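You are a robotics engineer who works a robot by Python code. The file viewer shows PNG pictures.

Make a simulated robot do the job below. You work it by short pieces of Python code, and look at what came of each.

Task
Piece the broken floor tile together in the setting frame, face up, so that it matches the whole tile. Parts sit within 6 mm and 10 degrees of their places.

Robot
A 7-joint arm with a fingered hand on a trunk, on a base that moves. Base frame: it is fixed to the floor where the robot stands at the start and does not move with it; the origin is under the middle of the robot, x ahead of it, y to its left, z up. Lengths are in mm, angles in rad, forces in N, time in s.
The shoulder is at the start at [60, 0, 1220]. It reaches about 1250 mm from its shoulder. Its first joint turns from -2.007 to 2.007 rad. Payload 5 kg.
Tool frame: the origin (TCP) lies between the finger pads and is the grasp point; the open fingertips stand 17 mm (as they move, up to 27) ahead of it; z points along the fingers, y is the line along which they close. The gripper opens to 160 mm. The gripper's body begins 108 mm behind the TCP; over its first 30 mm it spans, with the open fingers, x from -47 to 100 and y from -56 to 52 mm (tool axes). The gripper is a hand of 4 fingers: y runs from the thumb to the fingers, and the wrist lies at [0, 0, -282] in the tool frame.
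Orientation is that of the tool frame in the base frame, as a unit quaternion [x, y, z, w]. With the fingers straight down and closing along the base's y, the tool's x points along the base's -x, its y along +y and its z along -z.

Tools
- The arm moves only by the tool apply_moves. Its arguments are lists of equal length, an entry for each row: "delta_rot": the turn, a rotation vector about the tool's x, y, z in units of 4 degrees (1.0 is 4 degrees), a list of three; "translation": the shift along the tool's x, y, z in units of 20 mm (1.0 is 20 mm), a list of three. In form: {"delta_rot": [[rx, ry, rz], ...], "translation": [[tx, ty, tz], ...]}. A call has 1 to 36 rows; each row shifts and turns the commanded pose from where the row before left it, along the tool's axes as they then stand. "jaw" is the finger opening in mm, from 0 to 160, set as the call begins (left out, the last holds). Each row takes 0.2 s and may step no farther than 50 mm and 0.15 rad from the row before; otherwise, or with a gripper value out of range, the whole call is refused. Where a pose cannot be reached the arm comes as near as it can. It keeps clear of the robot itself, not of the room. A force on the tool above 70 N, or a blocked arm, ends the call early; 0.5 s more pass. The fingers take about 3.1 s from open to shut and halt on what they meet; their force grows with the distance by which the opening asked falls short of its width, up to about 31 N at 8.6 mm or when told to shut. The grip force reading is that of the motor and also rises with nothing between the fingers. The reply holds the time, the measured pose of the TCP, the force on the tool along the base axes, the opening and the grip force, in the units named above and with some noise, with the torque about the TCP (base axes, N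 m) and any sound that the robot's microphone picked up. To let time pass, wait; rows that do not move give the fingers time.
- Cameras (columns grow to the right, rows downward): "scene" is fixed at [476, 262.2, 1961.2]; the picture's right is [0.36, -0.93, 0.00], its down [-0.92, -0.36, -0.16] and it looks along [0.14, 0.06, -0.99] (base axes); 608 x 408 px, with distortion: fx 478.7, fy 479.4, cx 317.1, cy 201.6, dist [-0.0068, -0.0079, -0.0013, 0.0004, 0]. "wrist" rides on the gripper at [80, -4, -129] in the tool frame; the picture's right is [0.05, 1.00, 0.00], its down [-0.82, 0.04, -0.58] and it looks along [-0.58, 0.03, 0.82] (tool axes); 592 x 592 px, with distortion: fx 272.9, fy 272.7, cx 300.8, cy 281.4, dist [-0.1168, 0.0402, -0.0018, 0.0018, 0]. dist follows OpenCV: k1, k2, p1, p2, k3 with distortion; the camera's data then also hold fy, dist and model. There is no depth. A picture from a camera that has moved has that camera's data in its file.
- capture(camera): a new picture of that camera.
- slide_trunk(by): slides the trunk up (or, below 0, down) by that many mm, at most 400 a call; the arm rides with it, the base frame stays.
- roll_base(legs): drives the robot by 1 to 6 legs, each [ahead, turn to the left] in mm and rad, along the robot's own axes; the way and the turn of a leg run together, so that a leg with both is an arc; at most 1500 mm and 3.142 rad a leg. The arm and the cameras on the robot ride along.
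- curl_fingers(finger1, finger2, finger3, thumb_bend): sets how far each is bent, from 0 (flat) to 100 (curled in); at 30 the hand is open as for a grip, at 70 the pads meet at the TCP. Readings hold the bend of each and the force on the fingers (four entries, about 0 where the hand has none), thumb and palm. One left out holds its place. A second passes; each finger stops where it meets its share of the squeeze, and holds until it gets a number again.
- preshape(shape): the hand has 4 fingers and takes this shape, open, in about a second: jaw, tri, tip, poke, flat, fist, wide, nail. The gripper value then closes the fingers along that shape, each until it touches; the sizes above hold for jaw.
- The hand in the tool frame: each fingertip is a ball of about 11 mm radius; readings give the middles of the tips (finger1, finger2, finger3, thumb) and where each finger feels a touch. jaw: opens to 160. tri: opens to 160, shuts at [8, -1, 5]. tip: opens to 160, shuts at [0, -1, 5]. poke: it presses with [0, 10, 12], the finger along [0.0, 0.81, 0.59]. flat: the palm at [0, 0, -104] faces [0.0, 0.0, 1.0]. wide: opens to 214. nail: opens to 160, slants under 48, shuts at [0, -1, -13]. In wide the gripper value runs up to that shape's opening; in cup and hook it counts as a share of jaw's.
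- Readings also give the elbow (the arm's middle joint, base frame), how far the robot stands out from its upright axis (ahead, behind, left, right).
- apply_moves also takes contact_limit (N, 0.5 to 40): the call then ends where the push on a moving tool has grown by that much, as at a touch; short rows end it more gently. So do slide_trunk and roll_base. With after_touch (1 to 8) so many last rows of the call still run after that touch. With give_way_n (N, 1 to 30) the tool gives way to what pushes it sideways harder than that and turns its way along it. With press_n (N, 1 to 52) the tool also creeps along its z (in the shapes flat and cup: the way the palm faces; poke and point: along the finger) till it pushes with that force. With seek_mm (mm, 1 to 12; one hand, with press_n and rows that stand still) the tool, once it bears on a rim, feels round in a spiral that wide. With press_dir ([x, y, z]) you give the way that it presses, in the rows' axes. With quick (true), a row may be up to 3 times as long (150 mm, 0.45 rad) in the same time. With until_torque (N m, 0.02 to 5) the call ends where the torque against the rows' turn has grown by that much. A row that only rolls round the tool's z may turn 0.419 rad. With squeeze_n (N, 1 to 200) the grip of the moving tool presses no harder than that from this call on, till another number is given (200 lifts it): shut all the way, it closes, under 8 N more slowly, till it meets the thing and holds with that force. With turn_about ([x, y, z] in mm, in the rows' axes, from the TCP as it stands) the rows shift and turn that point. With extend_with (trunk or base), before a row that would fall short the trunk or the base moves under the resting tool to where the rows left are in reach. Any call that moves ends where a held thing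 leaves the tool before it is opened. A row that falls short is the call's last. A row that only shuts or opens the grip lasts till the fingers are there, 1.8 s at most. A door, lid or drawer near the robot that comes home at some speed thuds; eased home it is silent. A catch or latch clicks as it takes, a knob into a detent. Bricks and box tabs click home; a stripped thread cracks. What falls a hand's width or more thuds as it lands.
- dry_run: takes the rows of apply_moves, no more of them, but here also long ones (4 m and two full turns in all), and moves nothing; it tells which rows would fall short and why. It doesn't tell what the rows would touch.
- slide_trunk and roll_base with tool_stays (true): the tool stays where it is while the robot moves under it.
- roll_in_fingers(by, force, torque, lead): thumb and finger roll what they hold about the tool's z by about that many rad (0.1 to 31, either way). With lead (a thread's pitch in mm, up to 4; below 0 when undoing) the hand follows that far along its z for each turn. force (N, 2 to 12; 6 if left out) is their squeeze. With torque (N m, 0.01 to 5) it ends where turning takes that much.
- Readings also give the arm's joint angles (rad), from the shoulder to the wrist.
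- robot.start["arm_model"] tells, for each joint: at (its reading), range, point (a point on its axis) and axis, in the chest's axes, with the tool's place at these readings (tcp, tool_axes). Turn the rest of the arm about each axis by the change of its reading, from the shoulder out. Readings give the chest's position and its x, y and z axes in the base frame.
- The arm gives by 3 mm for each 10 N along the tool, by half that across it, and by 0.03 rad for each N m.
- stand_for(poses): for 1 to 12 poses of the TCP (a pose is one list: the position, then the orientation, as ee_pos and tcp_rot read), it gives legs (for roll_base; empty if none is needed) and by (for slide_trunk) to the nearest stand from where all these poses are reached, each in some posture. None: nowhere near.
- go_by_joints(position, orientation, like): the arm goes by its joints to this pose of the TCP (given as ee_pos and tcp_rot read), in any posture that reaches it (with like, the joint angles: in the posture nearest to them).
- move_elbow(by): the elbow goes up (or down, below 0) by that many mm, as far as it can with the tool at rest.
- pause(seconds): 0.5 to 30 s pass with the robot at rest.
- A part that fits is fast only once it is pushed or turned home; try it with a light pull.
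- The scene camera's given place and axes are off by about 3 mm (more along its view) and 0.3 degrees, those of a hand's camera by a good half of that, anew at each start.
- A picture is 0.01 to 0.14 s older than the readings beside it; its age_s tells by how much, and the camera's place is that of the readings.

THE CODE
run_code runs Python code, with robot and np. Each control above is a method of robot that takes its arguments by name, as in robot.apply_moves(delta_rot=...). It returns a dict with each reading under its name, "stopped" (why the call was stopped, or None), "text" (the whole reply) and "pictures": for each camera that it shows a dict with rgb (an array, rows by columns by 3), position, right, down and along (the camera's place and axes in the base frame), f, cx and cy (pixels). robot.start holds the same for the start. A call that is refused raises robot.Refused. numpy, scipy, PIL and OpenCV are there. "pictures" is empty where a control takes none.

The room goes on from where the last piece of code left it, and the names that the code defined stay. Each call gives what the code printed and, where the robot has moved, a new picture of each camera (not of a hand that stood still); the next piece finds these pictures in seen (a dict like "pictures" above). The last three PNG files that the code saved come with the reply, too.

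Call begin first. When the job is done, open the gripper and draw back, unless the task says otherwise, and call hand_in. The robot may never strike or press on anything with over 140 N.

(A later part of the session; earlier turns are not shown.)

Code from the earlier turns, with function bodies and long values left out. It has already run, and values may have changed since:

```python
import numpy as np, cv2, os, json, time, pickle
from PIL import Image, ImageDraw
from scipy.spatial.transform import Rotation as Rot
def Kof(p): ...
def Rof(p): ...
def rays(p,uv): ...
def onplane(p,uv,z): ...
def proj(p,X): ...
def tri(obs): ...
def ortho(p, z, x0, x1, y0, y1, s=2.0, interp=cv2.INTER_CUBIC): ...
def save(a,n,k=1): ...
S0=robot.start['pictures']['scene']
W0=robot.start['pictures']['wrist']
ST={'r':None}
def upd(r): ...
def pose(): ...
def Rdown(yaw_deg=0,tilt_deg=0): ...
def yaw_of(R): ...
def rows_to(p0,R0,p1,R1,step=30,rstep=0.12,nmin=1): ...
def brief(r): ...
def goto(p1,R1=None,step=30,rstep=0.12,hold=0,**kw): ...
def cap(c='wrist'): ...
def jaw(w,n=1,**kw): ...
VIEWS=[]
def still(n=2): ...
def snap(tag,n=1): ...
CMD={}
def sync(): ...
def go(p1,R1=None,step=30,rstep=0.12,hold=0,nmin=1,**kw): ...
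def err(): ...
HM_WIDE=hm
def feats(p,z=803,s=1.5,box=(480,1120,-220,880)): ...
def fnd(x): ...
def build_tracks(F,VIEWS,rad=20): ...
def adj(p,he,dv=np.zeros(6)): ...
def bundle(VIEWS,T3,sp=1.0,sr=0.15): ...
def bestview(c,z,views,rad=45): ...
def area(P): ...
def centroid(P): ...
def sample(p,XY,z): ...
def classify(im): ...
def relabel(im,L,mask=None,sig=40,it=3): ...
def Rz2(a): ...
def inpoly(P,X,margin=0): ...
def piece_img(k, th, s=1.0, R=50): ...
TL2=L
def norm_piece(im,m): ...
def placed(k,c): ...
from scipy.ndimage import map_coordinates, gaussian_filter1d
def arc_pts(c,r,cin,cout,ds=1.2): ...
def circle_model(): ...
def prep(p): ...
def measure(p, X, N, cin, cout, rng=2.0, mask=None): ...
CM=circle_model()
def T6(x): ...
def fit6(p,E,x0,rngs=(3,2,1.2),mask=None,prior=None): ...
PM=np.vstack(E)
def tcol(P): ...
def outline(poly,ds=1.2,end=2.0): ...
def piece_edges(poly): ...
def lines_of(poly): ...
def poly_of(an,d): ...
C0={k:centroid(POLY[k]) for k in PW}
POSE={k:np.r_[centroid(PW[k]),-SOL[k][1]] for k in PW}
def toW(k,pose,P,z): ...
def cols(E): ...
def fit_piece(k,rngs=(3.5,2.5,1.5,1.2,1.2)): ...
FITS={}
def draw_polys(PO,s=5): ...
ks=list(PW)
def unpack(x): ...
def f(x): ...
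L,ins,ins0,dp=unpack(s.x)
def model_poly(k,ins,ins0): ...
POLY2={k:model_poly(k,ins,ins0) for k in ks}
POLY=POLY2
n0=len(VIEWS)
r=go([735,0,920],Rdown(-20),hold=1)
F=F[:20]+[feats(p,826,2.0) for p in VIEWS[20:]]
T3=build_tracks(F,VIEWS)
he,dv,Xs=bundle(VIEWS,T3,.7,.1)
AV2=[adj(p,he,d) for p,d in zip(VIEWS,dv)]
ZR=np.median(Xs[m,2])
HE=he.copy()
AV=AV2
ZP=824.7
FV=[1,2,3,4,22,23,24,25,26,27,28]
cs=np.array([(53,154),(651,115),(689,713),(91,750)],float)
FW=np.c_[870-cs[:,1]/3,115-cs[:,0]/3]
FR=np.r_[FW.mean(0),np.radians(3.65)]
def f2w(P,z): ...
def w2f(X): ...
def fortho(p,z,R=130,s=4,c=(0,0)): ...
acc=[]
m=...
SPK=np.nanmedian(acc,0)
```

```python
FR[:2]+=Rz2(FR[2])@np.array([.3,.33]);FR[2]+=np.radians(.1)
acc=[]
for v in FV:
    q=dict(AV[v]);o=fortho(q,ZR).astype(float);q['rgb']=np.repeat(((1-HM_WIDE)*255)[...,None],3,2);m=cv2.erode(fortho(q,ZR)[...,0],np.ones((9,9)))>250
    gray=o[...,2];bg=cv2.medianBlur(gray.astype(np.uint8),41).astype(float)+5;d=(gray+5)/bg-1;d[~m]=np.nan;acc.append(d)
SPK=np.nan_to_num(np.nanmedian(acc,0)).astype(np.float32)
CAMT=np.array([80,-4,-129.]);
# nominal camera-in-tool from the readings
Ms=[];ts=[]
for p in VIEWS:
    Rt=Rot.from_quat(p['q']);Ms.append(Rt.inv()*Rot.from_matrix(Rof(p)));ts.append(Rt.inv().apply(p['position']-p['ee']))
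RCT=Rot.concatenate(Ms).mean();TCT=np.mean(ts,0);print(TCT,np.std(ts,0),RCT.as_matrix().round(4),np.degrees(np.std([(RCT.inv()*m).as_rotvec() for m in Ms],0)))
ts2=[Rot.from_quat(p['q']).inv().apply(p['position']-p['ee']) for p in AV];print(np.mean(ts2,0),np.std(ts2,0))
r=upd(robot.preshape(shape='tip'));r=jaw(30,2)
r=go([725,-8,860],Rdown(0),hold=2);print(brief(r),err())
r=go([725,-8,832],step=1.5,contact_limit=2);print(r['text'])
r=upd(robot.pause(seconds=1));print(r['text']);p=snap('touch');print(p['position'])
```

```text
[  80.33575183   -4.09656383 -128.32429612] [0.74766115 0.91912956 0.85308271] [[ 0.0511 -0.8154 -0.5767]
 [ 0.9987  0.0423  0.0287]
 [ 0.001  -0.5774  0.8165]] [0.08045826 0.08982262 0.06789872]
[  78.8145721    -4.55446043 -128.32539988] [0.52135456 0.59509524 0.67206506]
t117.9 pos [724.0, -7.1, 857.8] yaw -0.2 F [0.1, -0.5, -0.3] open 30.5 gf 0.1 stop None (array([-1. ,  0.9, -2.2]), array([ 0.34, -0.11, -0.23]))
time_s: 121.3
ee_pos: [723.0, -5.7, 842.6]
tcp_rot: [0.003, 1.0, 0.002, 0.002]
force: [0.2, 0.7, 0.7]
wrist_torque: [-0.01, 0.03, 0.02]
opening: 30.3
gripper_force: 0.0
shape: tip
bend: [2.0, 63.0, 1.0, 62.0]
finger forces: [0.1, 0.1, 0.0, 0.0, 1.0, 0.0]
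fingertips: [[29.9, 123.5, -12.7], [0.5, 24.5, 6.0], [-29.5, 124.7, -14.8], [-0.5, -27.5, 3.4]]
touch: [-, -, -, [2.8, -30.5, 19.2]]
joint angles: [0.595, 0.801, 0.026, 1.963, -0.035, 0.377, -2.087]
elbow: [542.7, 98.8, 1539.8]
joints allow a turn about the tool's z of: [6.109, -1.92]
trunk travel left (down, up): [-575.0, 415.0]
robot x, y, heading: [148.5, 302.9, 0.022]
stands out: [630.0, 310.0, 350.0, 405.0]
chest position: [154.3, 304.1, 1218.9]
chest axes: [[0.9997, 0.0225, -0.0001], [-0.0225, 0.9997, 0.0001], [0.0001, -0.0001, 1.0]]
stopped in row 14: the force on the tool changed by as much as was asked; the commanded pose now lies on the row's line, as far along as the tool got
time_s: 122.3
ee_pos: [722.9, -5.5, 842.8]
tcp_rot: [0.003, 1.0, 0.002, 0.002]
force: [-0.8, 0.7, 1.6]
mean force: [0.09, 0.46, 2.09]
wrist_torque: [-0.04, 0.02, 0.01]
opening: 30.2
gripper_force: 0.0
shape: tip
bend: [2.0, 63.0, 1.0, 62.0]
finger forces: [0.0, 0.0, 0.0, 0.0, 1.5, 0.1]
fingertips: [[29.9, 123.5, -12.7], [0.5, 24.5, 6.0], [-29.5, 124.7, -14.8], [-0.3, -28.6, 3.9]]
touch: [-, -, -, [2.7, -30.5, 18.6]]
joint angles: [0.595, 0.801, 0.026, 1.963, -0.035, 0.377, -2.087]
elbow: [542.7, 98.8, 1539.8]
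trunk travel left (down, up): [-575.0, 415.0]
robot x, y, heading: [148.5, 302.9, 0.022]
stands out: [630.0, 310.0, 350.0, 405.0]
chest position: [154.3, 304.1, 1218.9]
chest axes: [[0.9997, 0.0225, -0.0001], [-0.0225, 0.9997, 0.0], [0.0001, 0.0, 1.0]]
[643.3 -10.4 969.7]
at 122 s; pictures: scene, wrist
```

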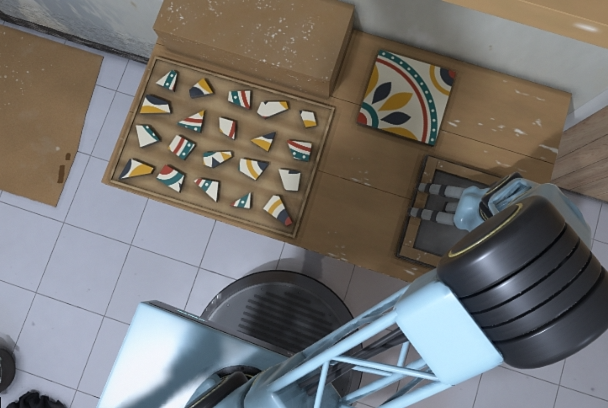

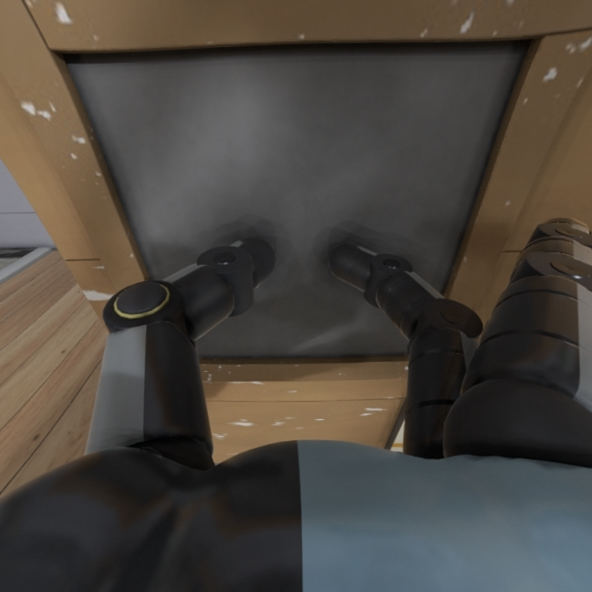

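```python
CMD['R']=Rdown(0);r=go(CMD['p']+[0,0,40],hold=1)
lib5=r'''
TH=16.0
TCAM=np.array([78.8,-4.55,-128.3]);RCAM=RCT*Rot.from_rotvec(np.radians(HE[3:]))
def tool_of(p):
    R=Rot.from_matrix(Rof(p))*RCAM.inv();return p['position']-R.apply(TCAM),R
def cam_of(pt,Rt):
    q=dict(AV[0]);q['position']=pt+Rt.apply(TCAM);q['right'],q['down'],q['along']=(Rt*RCAM).as_matrix().T;return q
CAM0=cam_of(np.zeros(3),Rot.identity())
def hand_mask(p):
    m=np.zeros((592,592),np.uint8);tp=np.array(p['tips'])
    if abs(tp[1][1])>100: return HM_WIDE.copy()
    ut,uf=proj(CAM0,tp[[3,1]]*[0,1,1])
    def hull(cs):
        P=np.vstack([np.array(c)+r*np.c_[np.cos(np.arange(0,6.3,.2)),np.sin(np.arange(0,6.3,.2))] for c,r in cs]);cv2.fillPoly(m,[cv2.convexHull(P.astype(np.int32))],1)
    hull([(ut,26),(ut+[-32,20],38)]);hull([(ut+[-32,20],34),((125,312),48)]);hull([((125,312),52),((140,470),82)])
    hull([(uf,22),(uf+[36,18],28)]);hull([(uf+[36,18],28),((462,325),36)]);hull([((462,325),38),((440,460),42)])
    cv2.fillPoly(m,[np.array([[0,470],[230,450],[290,432],[400,445],[440,370],[490,300],[505,250],[535,212],[592,212],[592,592],[0,592]])],1)
    return m
PS={}   # piece poses: (t of top centroid, Rot)
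EDG={}
def edg(k):
    if k not in EDG:
        E=piece_edges(POLY[k]);cin,cout=cols(E)
        b=np.where(E[:,5]<0,0,np.where(E[:,4]==0,.12,-.12))
        EDG[k]=(np.c_[E[:,:2]-C0[k],np.zeros(len(E))],np.c_[E[:,2:4],np.zeros(len(E))],cin,cout,b)
    return EDG[k]
def verts(k,ps=None,dz=0):
    t,R=ps or PS[k];return R.apply(np.c_[POLY[k]-C0[k],np.full(len(POLY[k]),dz)])+t
def prism_mask(p,k,ps,grow=3):
    m=np.zeros((592,592),np.uint8);u=proj(p,np.vstack([verts(k,ps),verts(k,ps,-TH)]))
    if u.min()>-2000 and u.max()<3000: cv2.fillPoly(m,[cv2.convexHull(u.astype(np.int32))],1)
    return cv2.dilate(m,np.ones((2*grow+1,2*grow+1),np.uint8))
def find_specks():
    sm=cv2.GaussianBlur(SPK,(0,0),2);mx=(sm==cv2.dilate(sm,np.ones((17,17))))&(sm>.22);out=[]
    for r,c in zip(*np.nonzero(mx)):
        P=np.array([130-(r+.5)/4,130-(c+.5)/4])
        if 101<np.abs(P).max()<124 and min(r,c)>14 and max(r,c)<1025: out.append((P,np.maximum(SPK[r-12:r+13,c-12:c+13],0)))
    return out
SPECKS=find_specks()
def measure_specks(p,mask,rng=2.5):
    X=[];Q=[];n=12+int(rng*4);g=-np.arange(-n,n+1)/4;G=np.stack(np.meshgrid(g,g,indexing='ij'),-1)
    for P,T in SPECKS:
        u=proj(p,f2w(P,ZR))[0]
        if u.min()<12 or u.max()>580 or np.linalg.norm(f2w(P,ZR)[0]-p['position'])>300: continue
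        if mask[int(u[1])-4:int(u[1])+5,int(u[0])-4:int(u[0])+5].any(): continue
        uv=proj(p,f2w((G+P).reshape(-1,2),ZR)).astype(np.float32).reshape(G.shape)
        I=cv2.remap(prep(p)[...,2],uv[...,0],uv[...,1],cv2.INTER_CUBIC);I=np.maximum(I-np.median(I),0)
        c=cv2.matchTemplate(I,T,cv2.TM_CCOEFF_NORMED);i,j=np.unravel_index(c.argmax(),c.shape)
        if c[i,j]<.75 or min(i,j)<1 or max(i,j)>len(c)-2: continue
        di=.5*(c[i-1,j]-c[i+1,j])/(c[i-1,j]-2*c[i,j]+c[i+1,j]);dj=.5*(c[i,j-1]-c[i,j+1])/(c[i,j-1]-2*c[i,j]+c[i,j+1])
        o=-(np.array([i+di,j+dj])-(len(c)-1)/2)/4
        X.append(f2w(P,ZR)[0]);Q.append(proj(p,f2w(P+o,ZR))[0])
    return np.array(X).reshape(-1,3),np.array(Q).reshape(-1,2)
def measure_rim(p,mask,rng):
    t=np.arange(-94,95,3.);P=[];N=[]
    for n in ([1,0],[0,1],[-1,0],[0,-1]):
        n=np.array(n,float);P.append(100.12*n+t[:,None]*np.array([-n[1],n[0]]));N.append(np.tile(-n,(len(t),1)))
    X=f2w(np.vstack(P),ZR);N=np.c_[np.vstack(N)@Rz2(FR[2]).T,np.zeros(len(X))]
    q,n,w=measure(p,X,N,np.tile([130.,98,62],(len(X),1)),np.tile([50.,40,30],(len(X),1)),rng,mask)
    w*=np.linalg.norm(X-p['position'],axis=1)<300
    return X,q,n,w
def moved_cam(p,d):
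    q=dict(p);q['position']=p['position']+d[:3];q['right'],q['down'],q['along']=(Rot.from_rotvec(d[3:]).as_matrix()@Rof(p)).T;return q
def solve(p0,pri,held=None,rngs=(5,3,2,1.3,1.3),cam_sig=(.8,.08),rim=True,ps0=None):
    # pri: {k:(sig_xy,sig_z,sig_tilt_deg,sig_yaw_deg)}
    prep(p0);ps0=ps0 or PS;hm=hand_mask(p0)
    K=[]
    for k in pri:
        u=proj(p0,ps0[k][0])[0]
        if -30<u[0]<620 and -40<u[1]<450 and np.linalg.norm(ps0[k][0]-p0['position'])<330 and abs(np.dot((ps0[k][0]-p0['position'])/np.linalg.norm(ps0[k][0]-p0['position']),p0['along']))>.55: K.append(k)
    sig=np.concatenate([[cam_sig[0]]*3+[np.radians(cam_sig[1])]*3]+[[pri[k][0]]*2+[pri[k][1]]+[np.radians(pri[k][2])]*2+[np.radians(pri[k][3])] for k in K])
    x=np.zeros(len(sig))
    def cur(): return moved_cam(p0,x[:6]),{k:(ps0[k][0]+x[6+6*i:9+6*i],Rot.from_rotvec(x[9+6*i:12+6*i])*ps0[k][1]) for i,k in enumerate(K)}
    for rg in rngs:
        p,ps=cur();m=hm if held is None else hm|prism_mask(p,held,ps[held]);M=[]
        for i,k in enumerate(K):
            X0,N0,cin,cout,b=edg(k);t,R=ps[k]
            q,n,w=measure(p,R.apply(X0)+t,R.apply(N0),cin,cout,rg,hm if k==held else m)
            s=w>0;M.append((i,X0[s],q[s]-b[s,None]*n[s],n[s],w[s]/.8))
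        if rim and p['position'][1]<300:
            m2=m.copy()
            for k in K: m2|=prism_mask(p,k,ps[k],2)
            X,Q=measure_specks(p,m2,max(rg*.6,1.5))
            for n in([1.,0],[0,1.]): M.append((-1,X,Q,np.tile(n,(len(X),1)),np.full(len(X),1/.2)))
            X,q,n,w=measure_rim(p,m2,min(rg,2.5));s=w>0;M.append((-2,X[s],q[s],n[s],np.minimum(w[s]*2,1)/1.2))
        for it in range(4):
            p,ps=cur();H=np.diag(1/sig**2);gv=x/sig**2;info={}
            for i,X0,q,n,w in M:
                if len(w)==0: continue
                X=X0 if i<0 else ps[K[i]][1].apply(X0)+ps[K[i]][0]
                u=proj(p,X);r=((u-q)*n).sum(1);g=np.stack([((proj(p,X+e*.05)-u)*n).sum(1)/.05 for e in np.eye(3)],1)
                J=np.c_[-g,-np.cross(X-p['position'],g)];idx=list(range(6))
                if i>=0: J=np.c_[J,g,np.cross(X-ps[K[i]][0],g)];idx+=list(range(6+6*i,12+6*i))
                W=w**2/(1+(r/max(.3,rg*.22*(1+(it==0))))**2)
                H[np.ix_(idx,idx)]+=J.T@(J*W[:,None]);gv[idx]+=J.T@(W*r)
                info[K[i] if i>=0 else ('spk' if i==-1 else 'rim')]=(int((np.abs(r)<.6).sum()),len(r) if i<0 else len(edg(K[i])[0]),round(float(np.median(np.abs(r))),2))
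            x-=np.linalg.solve(H,gv)
    p,ps=cur();sd=np.sqrt(np.diag(np.linalg.inv(H)))
    return p,ps,info,x,sd,K
def overlay(p,ps,box=None,k=3,extra=None):
    x0,y0,x1,y1=box or (0,0,592,450);im=Image.fromarray(np.clip(255*(p['rgb'][y0:y1,x0:x1]/255.)**.8,0,255).astype(np.uint8)).resize(((x1-x0)*k,(y1-y0)*k),Image.BICUBIC);d=ImageDraw.Draw(im)
    def pl(V,col):
        V=np.vstack([np.linspace(V[i],V[(i+1)%len(V)],8) for i in range(len(V))]);u=(proj(p,V)-[x0,y0]+.5)*k;d.line([tuple(a) for a in u],fill=col,width=1)
    for kk,s in ps.items(): pl(verts(kk,s),(0,255,0))
    for V in (extra or []): pl(V,(255,0,255))
    return im
def look(tag='l',n=2):
    p=snap(tag,n);VIEWS.pop();return adj(p,HE)
def pyaw(R): m=R.as_matrix();return np.degrees(np.arctan2(m[1,0],m[0,0]))
def ptilt(R): return np.degrees(R.as_matrix()[:2,2])
'''
def circle_model():
    c1=(-100,100);c2=(100,-100)
    E=[arc_pts(c1,26,2,0),arc_pts(c1,38,0,1),arc_pts(c1,54,1,0),arc_pts(c1,166,0,2),arc_pts(c1,176,2,0),arc_pts(c1,184.1,0,1),arc_pts(c1,200,1,0),
       arc_pts(c2,18,2,4),arc_pts(c2,40,4,0),arc_pts(c2,54,0,3),arc_pts(c2,66,3,0)]
    for i in range(12):
        t=np.radians(3.75+7.5*i);E.append(arc_pts((-100+191.95*np.sin(t),100-191.95*np.cos(t)),3.62,0,1))
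    return np.vstack(E)
leafE=PM[len(CM):].copy();leafE[:,:2]+=.07*leafE[:,2:4];CM=circle_model();PM=np.vstack([CM,leafE])
open('lib5.py','w').write(lib5);exec(lib5)
for k in ks: PS[k]=(np.r_[POSE[k][:2],ZP],Rot.from_euler('z',POSE[k][2]))
acc={k:[] for k in ks}
for v in range(7,21):
    t0=time.time();p,ps,info,x,sd,K=solve(AV[v],{k:(.5,.05,.1,.5) for k in ks},cam_sig=(.3,.05))
    for i,k in enumerate(K):
        if k in info and info[k][0]>.5*info[k][1]: acc[k].append(np.r_[ps[k][0],np.radians((pyaw(ps[k][1])-pyaw(PS[k][1])+180)%360-180),1/sd[6+6*i+5]**2])
    print(v,round(time.time()-t0,1),x[:3].round(2),np.degrees(x[3:6]).round(2),np.median([i[2] for i in info.values()]))
for k in ks:
    a=np.array(acc[k]);m=np.average(a[:,:4],0,a[:,4]);print(k,len(a),(m[:2]-PS[k][0][:2]).round(2),a[:,:2].std(0).round(2),np.degrees(m[3]).round(2),np.degrees(a[:,3].std()).round(2))
    PS[k]=(np.r_[m[:2],ZP],Rot.from_euler('z',m[3])*PS[k][1])
pt=adj(VIEWS[-1],HE);p,ps,info,x,sd,K=solve(pt,{});print(len(SPECKS),info,x[:3].round(2),np.degrees(x[3:6]).round(2),sd[:3].round(2),tool_of(p)[0])
o=p['rgb'].copy();o[hand_mask(p)>0]+=np.array([60,0,0],np.uint8);save(o,'a.png',2)
```

```text
7 0.6 [ 0.31 -0.14  0.17] [-0.02 -0.02 -0.01] 0.07
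8 0.5 [ 0.3  -0.1   0.14] [-0.02 -0.02 -0.01] 0.08
9 0.7 [ 0.4  -0.28 -0.08] [-0.01 -0.04 -0.02] 0.09
10 0.6 [ 0.48 -0.26 -0.35] [-0.02 -0.05  0.01] 0.11
11 0.4 [ 0.35 -0.29  0.02] [-0.02 -0.04  0.02] 0.095
12 0.6 [ 0.43 -0.31 -0.05] [-0.02 -0.01  0.02] 0.1
13 0.7 [ 0.53 -0.27 -0.01] [-0.02 -0.01 -0.01] 0.1
14 0.7 [ 0.6  -0.25 -0.2 ] [-0.   -0.02 -0.01] 0.1
15 0.5 [ 0.46 -0.11 -0.18] [-0.02 -0.03 -0.02] 0.10500000000000001
16 0.5 [ 0.48 -0.12 -0.28] [-0.03 -0.   -0.03] 0.09
17 0.7 [ 0.46 -0.22 -0.02] [ 0.01 -0.03 -0.01] 0.11
18 0.6 [ 0.42 -0.18  0.14] [-0.05 -0.03  0.01] 0.10500000000000001
19 0.4 [ 0.47 -0.32 -0.05] [-0.03 -0.03  0.01] 0.09
20 0.4 [ 0.37 -0.11 -0.03] [-0.02 -0.04 -0.01] 0.08499999999999999
1 5 [-0.2   0.17] [0.07 0.07] 0.01 0.03
2 5 [0.1 0.1] [0.07 0.14] 0.06 0.05
3 4 [-0.19  0.12] [0.09 0.15] -0.08 0.03
4 5 [0.03 0.06] [0.05 0.04] -0.09 0.02
5 5 [-0.04 -0.03] [0.09 0.05] -0.05 0.06
6 6 [0.   0.12] [0.06 0.05] 0.06 0.05
7 9 [-0.07  0.14] [0.07 0.05] 0.03 0.04
8 10 [-0.    0.07] [0.08 0.1 ] -0.0 0.05
9 9 [-0.1   0.03] [0.08 0.13] 0.04 0.07
10 8 [-0.24  0.02] [0.09 0.06] -0.15 0.05
11 4 [-0.05  0.17] [0.04 0.09] -0.04 0.05
12 6 [-0.39  0.07] [0.06 0.04] 0.02 0.05
13 7 [ 0.07 -0.03] [0.05 0.07] -0.03 0.07
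14 8 [-0.11 -0.09] [0.04 0.04] -0.0 0.05
15 7 [-0.14  0.1 ] [0.03 0.04] 0.09 0.07
16 2 [-0.21  0.32] [0.04 0.05] -0.03 0.02
17 4 [-0.1   0.12] [0.05 0.04] -0.01 0.02
18 6 [-0.34  0.02] [0.04 0.14] -0.02 0.03
19 5 [-0.24 -0.1 ] [0.08 0.05] 0.06 0.07
20 4 [-0.31 -0.18] [0.06 0.06] -0.14 0.07
54 {'spk': (28, 28, 0.07), 'rim': (163, 187, 0.31)} [-0.   -0.16  0.21] [ 0.01 -0.01  0.03] [0.06 0.09 0.03] [723.99442436  -6.09017648 841.8627215 ]
at 123 s; pictures: scene, wrist, a.png
```

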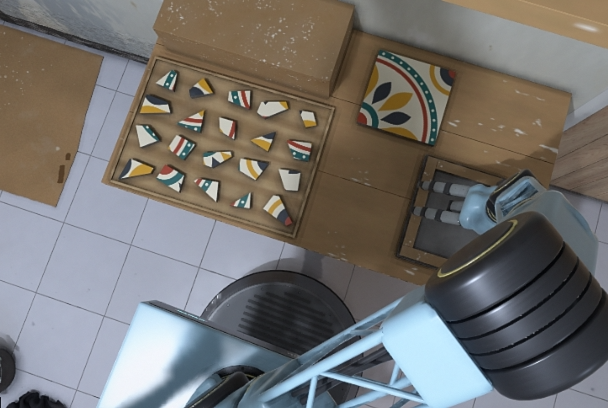

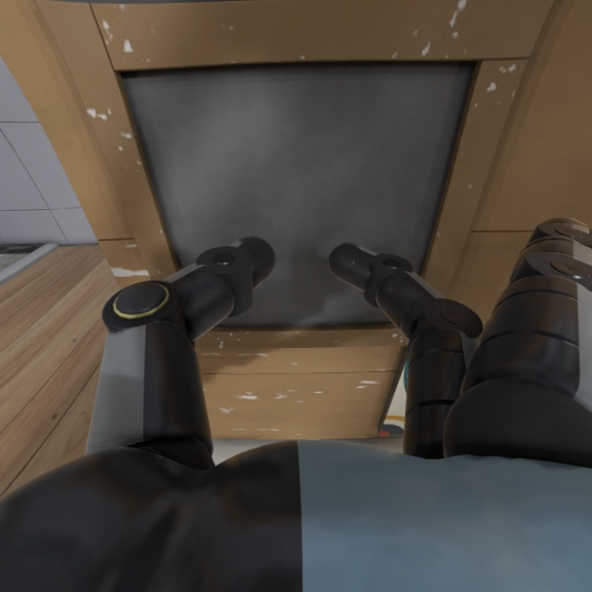

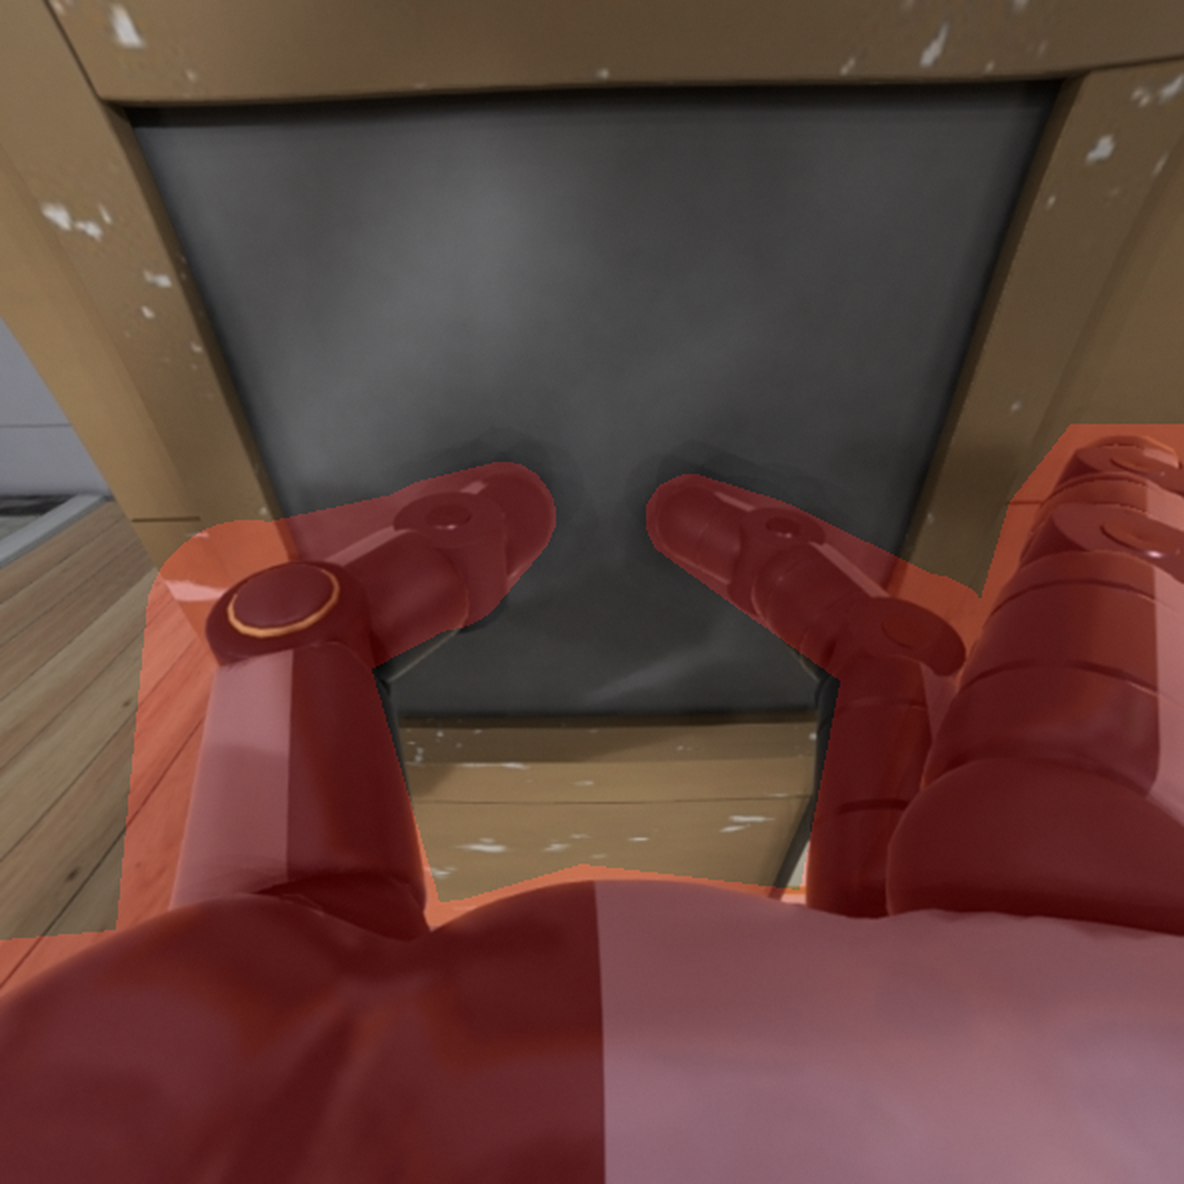

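```python
lib6=r'''
RT,RF=12.8,11.0
def seg_dist(P,poly):
    P=np.asarray(P,float);A=poly;B=np.roll(poly,-1,0);E=B-A
    t=np.clip(((P-A)*E).sum(1)/(E**2).sum(1),0,1);d=np.linalg.norm(A+t[:,None]*E-P,axis=1).min()
    return -d if inpoly(poly,P) else d
def hit(poly,o,d):
    an,dd=lines_of(poly);N=np.c_[np.cos(an),np.sin(an)];den=N@d;t=np.where(den>1e-9,(dd-N@o)/np.where(den>1e-9,den,1),1e9);i=t.argmin();c=o+t[i]*d
    return c,N[i],i,min(np.linalg.norm(c-poly[i]),np.linalg.norm(c-poly[(i+1)%len(poly)]))
def grasps(k,offs=(0,)):
    P=POLY[k]-C0[k];out=[]
    for a in np.arange(0,360,1.):
        d=np.array([np.cos(np.radians(a)),np.sin(np.radians(a))])
        for off in offs:
            o=off*np.array([-d[1],d[0]]);cf,nf,i,mf=hit(P,o,d);ct,nt,j,mt=hit(P,o,-d)
            af,at=np.degrees(np.arccos(min(1,nf@d))),np.degrees(np.arccos(min(1,-nt@d)))
            bf,bt=cf+RF*nf,ct+RT*nt;y=(bf-bt)/np.linalg.norm(bf-bt)
            out.append(dict(k=k,a=a,off=off,ang=max(af,at),marg=min(mf,mt),bf=bf,bt=bt,y=y,w=np.linalg.norm(bf-bt)-23.3,e=(int(i),int(j)),mid=(bf+bt)/2+y*1.0))
    return out
def best_grasps(k,offs=(0,),marg=5):
    G={}
    for g in grasps(k,offs):
        if g['marg']<marg: continue
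        c=g['ang']+2*abs(g['off'])
        if g['e'] not in G or c<G[g['e']]['c']: g['c']=c;G[g['e']]=g
    return sorted(G.values(),key=lambda g:g['c'])
def gworld(g,ps):
    t,R=ps;f=lambda P:R.apply(np.r_[P,0])+t;y=R.apply(np.r_[g['y'],0])
    return f(g['mid']),np.degrees(np.arctan2(-y[0],y[1])),f(g['bf']),f(g['bt']),y
def box_clear(mid,yaw):
    R=Rdown(yaw);pts=R.apply(np.array([[41,135,0],[-41,135,0],[16,-100,0],[-16,-100,0],[50,60,0],[-50,60,0.]]))[:,:2]+mid[:2]
    box=np.array([[909,400],[1100,412],[1080,870],[880,858.]]);return min(seg_dist(q,box) for q in pts)
def room(g,ps,others,op=5):
    mid,yaw,bf,bt,y=gworld(g,ps);c=99
    for j in others:
        V=verts(j)[:,:2]
        c=min(c,seg_dist((bf+y*op)[:2],V)-RF,seg_dist((bt-y*op)[:2],V)-RT,seg_dist((bf+y*(op+8))[:2],V)-7,seg_dist((bt-y*(op+8))[:2],V)-9)
    return c
'''
open('lib6.py','w').write(lib6);exec(lib6)
im=draw_polys(POLY);d=ImageDraw.Draw(im)
for k in ks:
    G=[g for g in best_grasps(k) if g['ang']<33]
    print(k,' | '.join('a%d e%s ang%.0f w%.0f m%.0f yaw%.0f room%.0f box%.0f'%(g['a'],g['e'],g['ang'],g['w'],g['marg'],gworld(g,PS[k])[1],room(g,PS[k],[j for j in ks if j!=k]),min(99,box_clear(*gworld(g,PS[k])[:2]))) for g in G))
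    for n,g in enumerate([g for g in G if g['a']<180][:2]):
        a,b=g['bf']+C0[k]-RF*g['y'],g['bt']+C0[k]+RT*g['y'];d.line([((105-a[1])*5,(105-a[0])*5),((105-b[1])*5,(105-b[0])*5)],fill=('red','blue')[n],width=2)
im.save('a.png')
```

```text
1 a44 e(0, 2) ang8 w46 m8 yaw80 room3 box-11 | a224 e(2, 0) ang8 w46 m8 yaw-100 room-0 box-50 | a136 e(1, 3) ang21 w35 m18 yaw171 room10 box53 | a316 e(3, 1) ang21 w35 m18 yaw-7 room6 box29 | a264 e(3, 0) ang32 w38 m11 yaw-61 room0 box-31 | a84 e(0, 3) ang32 w38 m11 yaw121 room4 box1
2 a169 e(2, 0) ang11 w50 m8 yaw-137 room12 box-27 | a349 e(0, 2) ang11 w50 m8 yaw43 room16 box14 | a264 e(3, 1) ang16 w34 m20 yaw-43 room8 box-35 | a84 e(1, 3) ang16 w34 m20 yaw138 room11 box9
3 a92 e(1, 3) ang2 w54 m8 yaw-162 room2 box8 | a272 e(3, 1) ang2 w54 m8 yaw18 room-1 box41 | a355 e(0, 2) ang12 w36 m21 yaw102 room13 box-19 | a175 e(2, 0) ang12 w36 m21 yaw-79 room10 box-58
4 a174 e(3, 1) ang11 w34 m22 yaw-57 room10 box-56 | a354 e(1, 3) ang11 w34 m22 yaw123 room13 box-13 | a79 e(2, 4) ang27 w73 m6 yaw-154 room-9 box-11 | a259 e(4, 2) ang27 w73 m6 yaw27 room-7 box25
5 a97 e(3, 1) ang3 w30 m11 yaw39 room31 box38 | a277 e(1, 3) ang3 w30 m11 yaw-141 room29 box5 | a349 e(2, 0) ang11 w38 m6 yaw-68 room6 box-37 | a169 e(0, 2) ang11 w38 m6 yaw111 room10 box-18
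6 a79 e(0, 2) ang11 w39 m27 yaw101 room0 box64 | a259 e(2, 0) ang11 w39 m27 yaw-78 room3 box25 | a179 e(1, 3) ang16 w65 m9 yaw-159 room26 box82 | a359 e(3, 1) ang16 w65 m9 yaw22 room24 box99
7 a320 e(0, 2) ang24 w36 m17 yaw116 room2 box80 | a140 e(2, 0) ang24 w36 m17 yaw-65 room-2 box38 | a190 e(2, 1) ang27 w39 m12 yaw-14 room15 box92 | a10 e(1, 2) ang27 w39 m12 yaw165 room19 box99
8 a160 e(3, 1) ang3 w37 m9 yaw24 room16 box99 | a340 e(1, 3) ang3 w37 m9 yaw-156 room12 box79 | a44 e(2, 0) ang8 w37 m11 yaw-92 room14 box23 | a224 e(0, 2) ang8 w37 m11 yaw88 room10 box61
9 a93 e(1, 2) ang25 w32 m14 yaw156 room23 box99 | a273 e(2, 1) ang25 w32 m14 yaw-23 room20 box67 | a41 e(0, 2) ang27 w33 m13 yaw105 room4 box70 | a221 e(2, 0) ang27 w33 m13 yaw-76 room1 box30
10 a2 e(0, 2) ang3 w44 m11 yaw102 room0 box63 | a182 e(2, 0) ang3 w44 m11 yaw-79 room-4 box25 | a107 e(1, 3) ang17 w48 m14 yaw-153 room22 box95 | a287 e(3, 1) ang17 w48 m14 yaw26 room25 box99
11 a355 e(0, 2) ang12 w49 m7 yaw121 room-2 box99 | a175 e(2, 0) ang12 w49 m7 yaw-59 room2 box99 | a103 e(1, 3) ang13 w38 m21 yaw-132 room30 box99 | a283 e(3, 1) ang13 w38 m21 yaw49 room27 box99
12 a92 e(3, 1) ang2 w51 m19 yaw-12 room5 box99 | a272 e(1, 3) ang2 w51 m19 yaw168 room6 box99 | a4 e(2, 0) ang4 w43 m23 yaw-100 room-0 box99 | a184 e(0, 2) ang4 w43 m23 yaw80 room-4 box99
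13 a12 e(2, 4) ang12 w70 m5 yaw-145 room6 box99 | a192 e(4, 2) ang12 w70 m5 yaw35 room4 box99 | a104 e(3, 1) ang14 w32 m14 yaw-52 room12 box99 | a284 e(1, 3) ang14 w32 m14 yaw127 room15 box99 | a58 e(3, 0) ang32 w42 m5 yaw-91 room-0 box99 | a238 e(0, 3) ang32 w41 m5 yaw89 room3 box99
14 a17 e(2, 0) ang10 w40 m20 yaw-89 room8 box99 | a197 e(0, 2) ang10 w40 m20 yaw91 room4 box99 | a103 e(3, 1) ang13 w59 m10 yaw-3 room-2 box99 | a283 e(1, 3) ang13 w59 m10 yaw177 room-5 box99
15 a341 e(0, 2) ang2 w49 m10 yaw106 room-2 box99 | a161 e(2, 0) ang2 w49 m10 yaw-74 room1 box99 | a81 e(1, 3) ang13 w43 m17 yaw-154 room20 box99 | a261 e(3, 1) ang13 w43 m17 yaw26 room23 box99 | a126 e(2, 3) ang33 w46 m8 yaw-110 room-1 box96 | a306 e(3, 2) ang33 w46 m8 yaw72 room-2 box99
16 a179 e(0, 2) ang16 w37 m18 yaw105 room2 box99 | a359 e(2, 0) ang16 w37 m18 yaw-74 room5 box99 | a89 e(3, 1) ang21 w68 m5 yaw10 room-14 box99 | a269 e(1, 3) ang21 w68 m5 yaw-170 room-11 box99 | a42 e(3, 0) ang27 w44 m5 yaw-32 room25 box99 | a222 e(0, 3) ang27 w44 m5 yaw149 room27 box99
17 a90 e(2, 0) ang0 w41 m25 yaw-98 room2 box99 | a270 e(0, 2) ang0 w41 m25 yaw82 room-2 box99 | a8 e(1, 3) ang8 w60 m16 yaw179 room-13 box99 | a188 e(3, 1) ang8 w60 m16 yaw-0 room-11 box99
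18 a248 e(3, 1) ang16 w30 m15 yaw86 room3 box99 | a68 e(1, 3) ang16 w30 m15 yaw-95 room7 box99 | a23 e(0, 3) ang29 w37 m5 yaw-138 room29 box99 | a203 e(3, 0) ang29 w37 m5 yaw41 room31 box99 | a333 e(0, 2) ang29 w59 m5 yaw170 room5 box99 | a153 e(2, 0) ang29 w59 m5 yaw-9 room7 box99
19 a104 e(2, 0) ang20 w24 m13 yaw-58 room31 box99 | a284 e(0, 2) ang20 w24 m13 yaw124 room28 box99 | a152 e(2, 1) ang28 w28 m6 yaw-8 room-0 box99 | a332 e(1, 2) ang28 w28 m6 yaw170 room4 box99
20 a103 e(4, 1) ang13 w76 m7 yaw-29 room23 box99 | a283 e(1, 4) ang13 w76 m7 yaw152 room19 box99 | a14 e(2, 0) ang14 w36 m25 yaw-118 room16 box99 | a194 e(0, 2) ang14 w36 m25 yaw62 room14 box99
at 123 s; pictures: a.png
```

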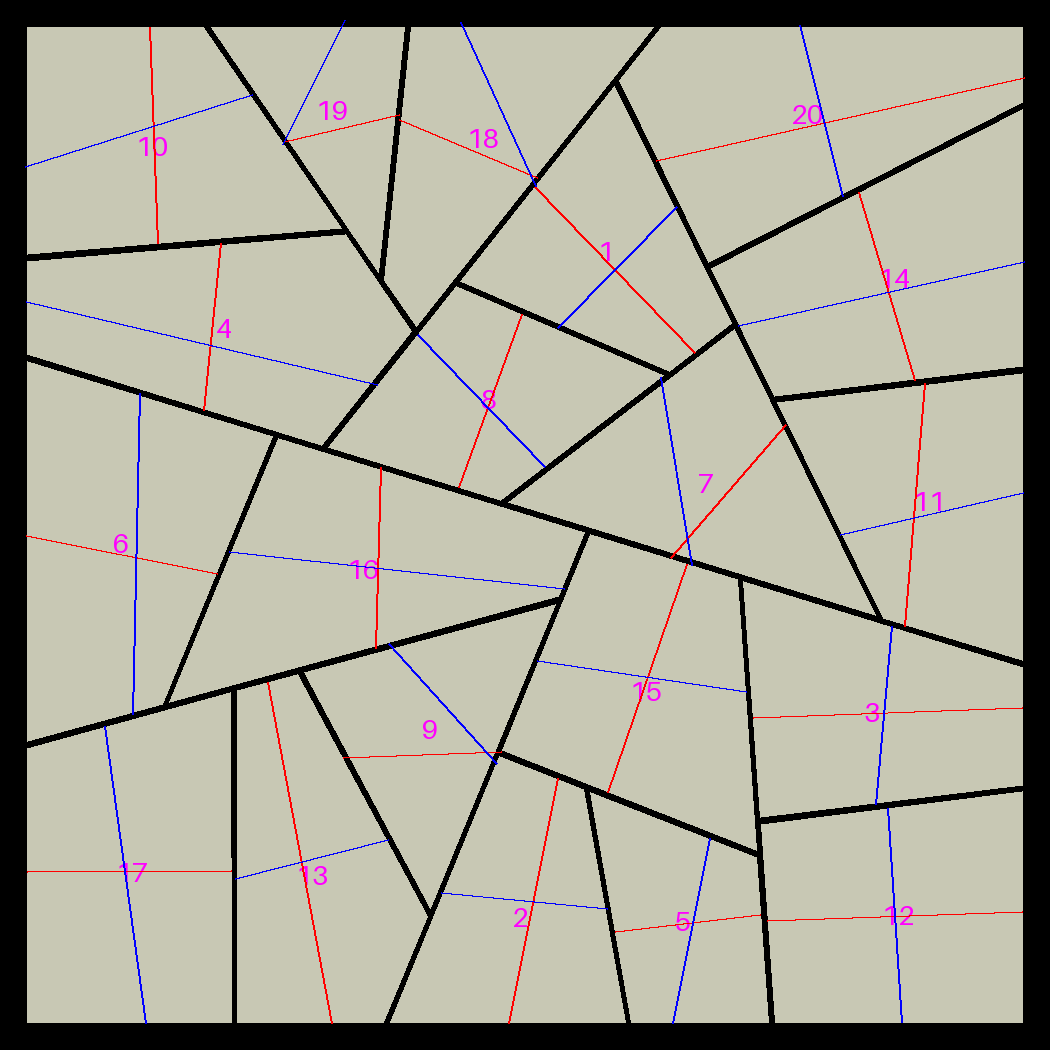

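```python
lib7=r'''
YAW={'v':0.0}
def wrap(a): return (a+180)%360-180
def near_yaw(y,ref): return ref+wrap(y-ref)
def cur_yaw(): YAW['v']=near_yaw(yaw_of(CMD['R']),YAW['v']);return YAW['v']
def travel(p1,yaw1,step=30,ystep=7,hold=2,**kw):
    y0=cur_yaw();p0=CMD['p'].copy();p1=np.array(p1,float)
    n=max(2,int(np.ceil(np.linalg.norm(p1-p0)/step)),int(np.ceil(abs(yaw1-y0)/ystep)))
    if n>3: n=int(n*1.3)+1
    u=np.linspace(0,1,n+1);s=u-np.sin(2*np.pi*u)/(2*np.pi)*.45 if n>3 else u
    D=[];T=[];pp,RR=p0,CMD['R']
    for a in s[1:]:
        pn,Rn=p0+(p1-p0)*a,Rdown(y0+(yaw1-y0)*a);d,t=rows_to(pp,RR,pn,Rn,49,.149);D+=d;T+=t;pp,RR=pn,Rn
    D+=[[0,0,0]]*hold;T+=[[0,0,0]]*hold
    for i in range(0,len(D),36):
        r=upd(robot.apply_moves(delta_rot=D[i:i+36],translation=T[i:i+36],**kw))
        if r['stopped']:
            sync();raise RuntimeError('stopped: '+r['text'])
    CMD['p'],CMD['R']=p1,RR;YAW['v']=yaw1
    e=np.linalg.norm(pose()[0]-p1)
    if e>12: sync();raise RuntimeError('off by %.1f: '%e+r['text'])
    return r
TRAY=set(ks);PLACED=[];LAST={}
def loc(focus=None,held=None,n=2,fs=(1.0,.05,.1,1.5),rngs=(5,3,2,1.3,1.3),quiet=False,store=True):
    p0=look('l',n);pt,Rt=tool_of(p0);infr=pt[1]<250
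    pri={k:((.12,.05,.05,.15) if not infr else (.25,.08,.1,.3)) for k in (PLACED if infr else TRAY)}
    if focus is not None:
        for k in np.atleast_1d(focus): pri[int(k)]=fs
    ps0=dict(PS)
    if held is not None:
        t,R=INH['ps'];ps0[held]=(pt+Rt.apply(t),Rt*R);pri[held]=INH['sig']
    p,ps,info,x,sd,K=solve(p0,pri,held,rngs,ps0=ps0)
    pt,Rt=tool_of(p);LAST.update(p=p,ps=ps,info=info,x=x,sd=sd,K=K,cmd=(CMD['p'].copy(),CMD['R']),tool=(pt,Rt))
    if not quiet: print('  loc tool',pt.round(2),'err',(pt-CMD['p']).round(2),np.degrees((Rt*CMD['R'].inv()).as_rotvec()).round(2),'sd',sd[:3].round(2),{k:info.get(k) for k in ([held] if held else [])+([] if focus is None else [int(a) for a in np.atleast_1d(focus)])+(['spk'] if infr else [])})
    CMD['p'],CMD['R']=pt,Rt
    if focus is not None and store:
        for k in np.atleast_1d(focus):
            k=int(k)
            if k in info and info[k][0]>.3*info[k][1]: PS[k]=ps[k]
    if held is not None:
        t,R=ps[held];INH['ps']=(Rt.inv().apply(t-pt),Rt.inv()*R);PS[held]=ps[held]
    return p
INH={}
def getg(k,a,off=0): return [g for g in grasps(k,(off,)) if g['a']==a][0]
def approach(g,yaw_ref,prot=5.,clear=10):
    k=g['k'];mid,yw,*_=gworld(g,PS[k]);yw=near_yaw(yw,yaw_ref)
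    if CMD['p'][2]<925: go([CMD['p'][0],CMD['p'][1],930],step=20)
    travel([mid[0],mid[1],930],yw,jaw=float(g['w']+clear))
    zt=PS[k][0][2]+1+prot
    go([mid[0],mid[1],zt+32],Rdown(yw),step=18,hold=2);loc(k)
    mid,yw,*_=gworld(g,PS[k]);go([mid[0],mid[1],zt+15],Rdown(yw),step=8,hold=2);loc(k)
    return zt
def descend(g,zt):
    k=g['k'];mid,yw,*_=gworld(g,PS[k]);go([mid[0],mid[1],CMD['p'][2]],Rdown(yw))
    r=go([mid[0],mid[1],zt],Rdown(yw),step=3,hold=2,contact_limit=3)
    if r['stopped']: raise RuntimeError(r['text'])
    loc(k)
    for i in range(2):
        mid,yw,*_=gworld(g,PS[k]);e=np.r_[mid[:2],zt]-CMD['p']
        if np.abs(e).max()<.35: break
        go([mid[0],mid[1],zt],Rdown(yw),hold=2);loc(k)
def set_inhand(k,sig=(1.5,1,2,3)):
    t,R=PS[k];INH['ps']=(CMD['R'].inv().apply(t-CMD['p']),CMD['R'].inv()*R);INH['sig']=sig;INH['k']=k
def inh():
    t,R=INH['ps'];k=INH['k'];return 'inhand t %s yaw %.2f | world z %.2f tilt %s'%(t.round(2),pyaw(R),PS[k][0][2],ptilt(PS[k][1]).round(2))
def show(name='a.png',box=(190,170,410,350),k=5,extra=None): overlay(LAST['p'],LAST['ps'],box,k,extra).save(name)
'''
open('lib7.py','w').write(lib7);exec(lib7)
loc()
g=getg(20,14);zt=approach(g,-100);print(zt,ST['r']['joint angles'],ST['r']['elbow'],ST['r']['fingertips'],ST['r']['opening'])
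show('a.png',(100,100,500,400),3)
```

```text
loc tool [721.1   -7.03 881.87] err [-1.9  -1.33 -0.73] [ 0.39 -0.25 -0.25] sd [0.09 0.13 0.05] {'spk': (36, 36, 0.06)}
  loc tool [590.21 412.63 861.48] err [ 4.4  -0.39 -1.22] [-0.3   0.17 -0.05] sd [0.21 0.21 0.16] {20: (232, 249, 0.14)}
  loc tool [585.82 413.67 845.13] err [ 0.1   0.6  -0.57] [ 0.34 -0.12  0.06] sd [0.21 0.21 0.15] {20: (232, 249, 0.13)}
830.7 [-0.257, 0.658, -0.002, 2.477, 0.934, 0.007, -0.175] [541.3, 398.5, 1586.3] [[29.9, 123.5, -12.7], [0.3, 33.0, 5.8], [-29.5, 124.7, -14.8], [0.8, -34.7, 4.2]] 45.4
at 132 s; pictures: scene, wrist, a.png
```

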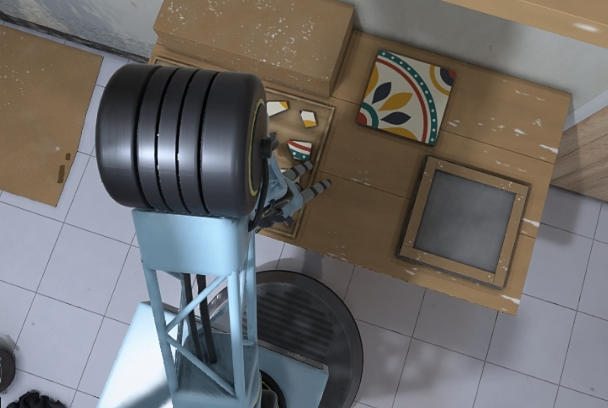

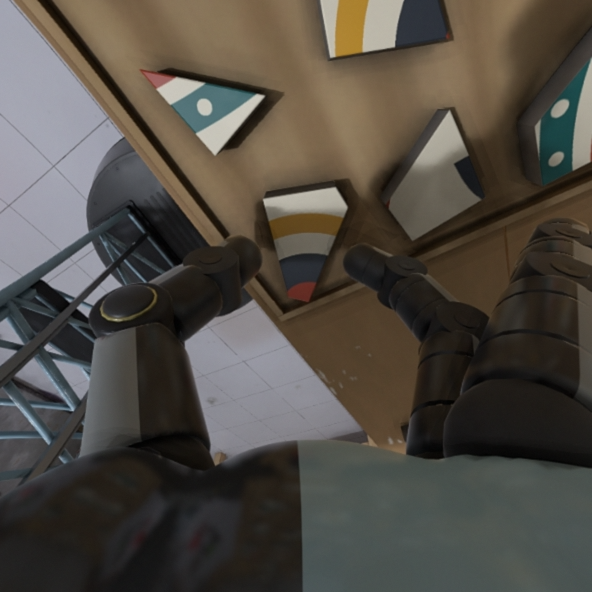

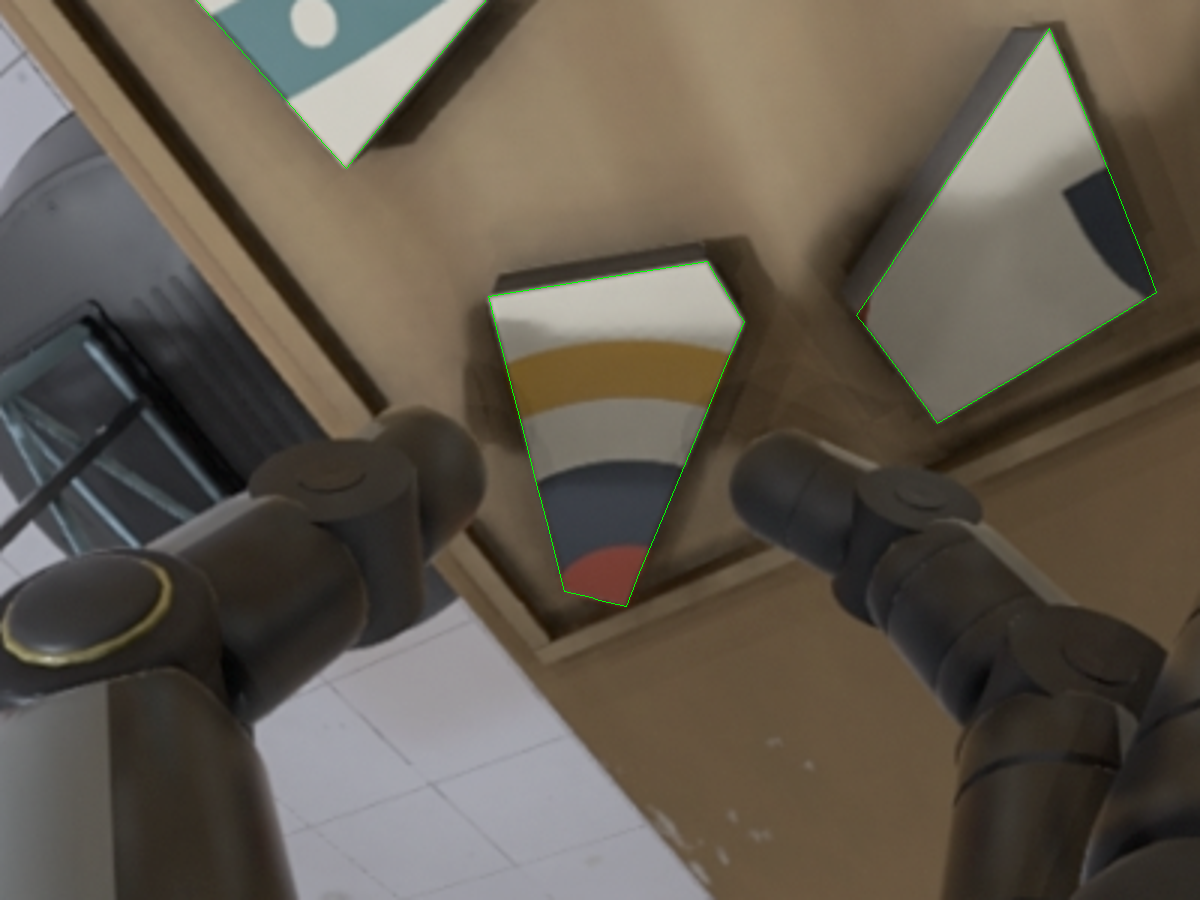

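```python
go(CMD['p']+[0,0,70],step=15)
r=upd(robot.slide_trunk(by=-130,tool_stays=True));print(brief(r),r['joint angles'],r['elbow']);sync()
zt=approach(g,-100);descend(g,zt);print(ST['r']['joint angles'],ST['r']['fingertips'],ST['r']['force'])
before=PS[20]
r=jaw(0,1,squeeze_n=8);r=still(3);print(r['text'])
set_inhand(20);loc(held=20);print(inh(),(PS[20][0]-before[0]).round(2),pyaw(PS[20][1])-pyaw(before[1]));show()
```

```text
t136.1 pos [586.6, 415.6, 916.4] yaw -117.3 F [-0.9, -0.9, 0.6] open 45.4 gf 0.1 stop None [-1.077, 0.243, -0.885, 2.464, 0.372, 0.552, 0.389] [308.8, 420.8, 1566.9]
  loc tool [586.15 412.07 860.1 ] err [ 0.37 -1.   -2.61] [-0.06  0.03 -0.46] sd [0.21 0.21 0.16] {20: (212, 249, 0.12)}
  loc tool [585.92 413.64 845.86] err [0.15 0.56 0.15] [-0.06 -0.04  0.02] sd [0.2  0.2  0.15] {20: (214, 249, 0.1)}
  loc tool [585.6  412.95 831.6 ] err [-0.1  -0.14  0.89] [-0.1   0.06  0.04] sd [0.21 0.19 0.16] {20: (223, 249, 0.14)}
  loc tool [585.49 413.07 830.58] err [-0.31  0.05 -0.13] [-0.09  0.03 -0.09] sd [0.21 0.19 0.16] {20: (222, 249, 0.13)}
[-0.789, 0.421, -0.586, 2.498, 0.679, 0.365, 0.101] [[29.9, 123.5, -12.7], [0.3, 33.0, 5.8], [-29.5, 124.7, -14.8], [0.8, -34.7, 4.2]] [-0.1, -0.8, 0.7]
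time_s: 145.5
ee_pos: [585.4, 414.0, 830.9]
tcp_rot: [0.855, 0.518, 0.0, 0.001]
force: [0.1, -0.9, 0.4]
mean force: [0.05, -0.29, 0.07]
wrist_torque: [-0.01, -0.06, -0.05]
opening: 30.4
gripper_force: 7.6
shape: tip
bend: [24.0, 62.0, 26.0, 63.0]
finger forces: [0.7, 6.4, 0.0, 0.0, 6.2, 0.1]
fingertips: [[29.8, 98.7, 3.5], [0.7, 25.7, 5.9], [-30.5, 95.3, 4.6], [-0.6, -25.7, 4.0]]
touch: [[37.0, 92.6, 8.1], [2.2, 17.7, 6.3], -, [2.3, -16.6, 7.1]]
joint angles: [-0.789, 0.419, -0.585, 2.499, 0.681, 0.363, 0.101]
elbow: [395.4, 460.5, 1534.0]
joints allow a turn about the tool's z of: [3.491, -4.887]
trunk travel left (down, up): [-445.0, 545.0]
robot x, y, heading: [148.5, 302.9, 0.022]
stands out: [551.0, 310.0, 350.0, 350.0]
chest position: [154.6, 304.6, 1089.8]
chest axes: [[0.9997, 0.0224, 0.0], [-0.0224, 0.9997, -0.0001], [0.0, 0.0001, 1.0]]
  loc tool [585.89 413.03 831.  ] err [ 0.4  -0.04  0.41] [-0.04 -0.1  -0.03] sd [0.24 0.23 0.36] {20: (187, 249, 0.09)}
inhand t [3.21 1.09 5.42] yaw 104.25 | world z 825.57 tilt [0.3  0.01] [ 1.07 -0.05  0.84] -0.07640813130496582
at 146 s; pictures: scene, wrist, a.png
```

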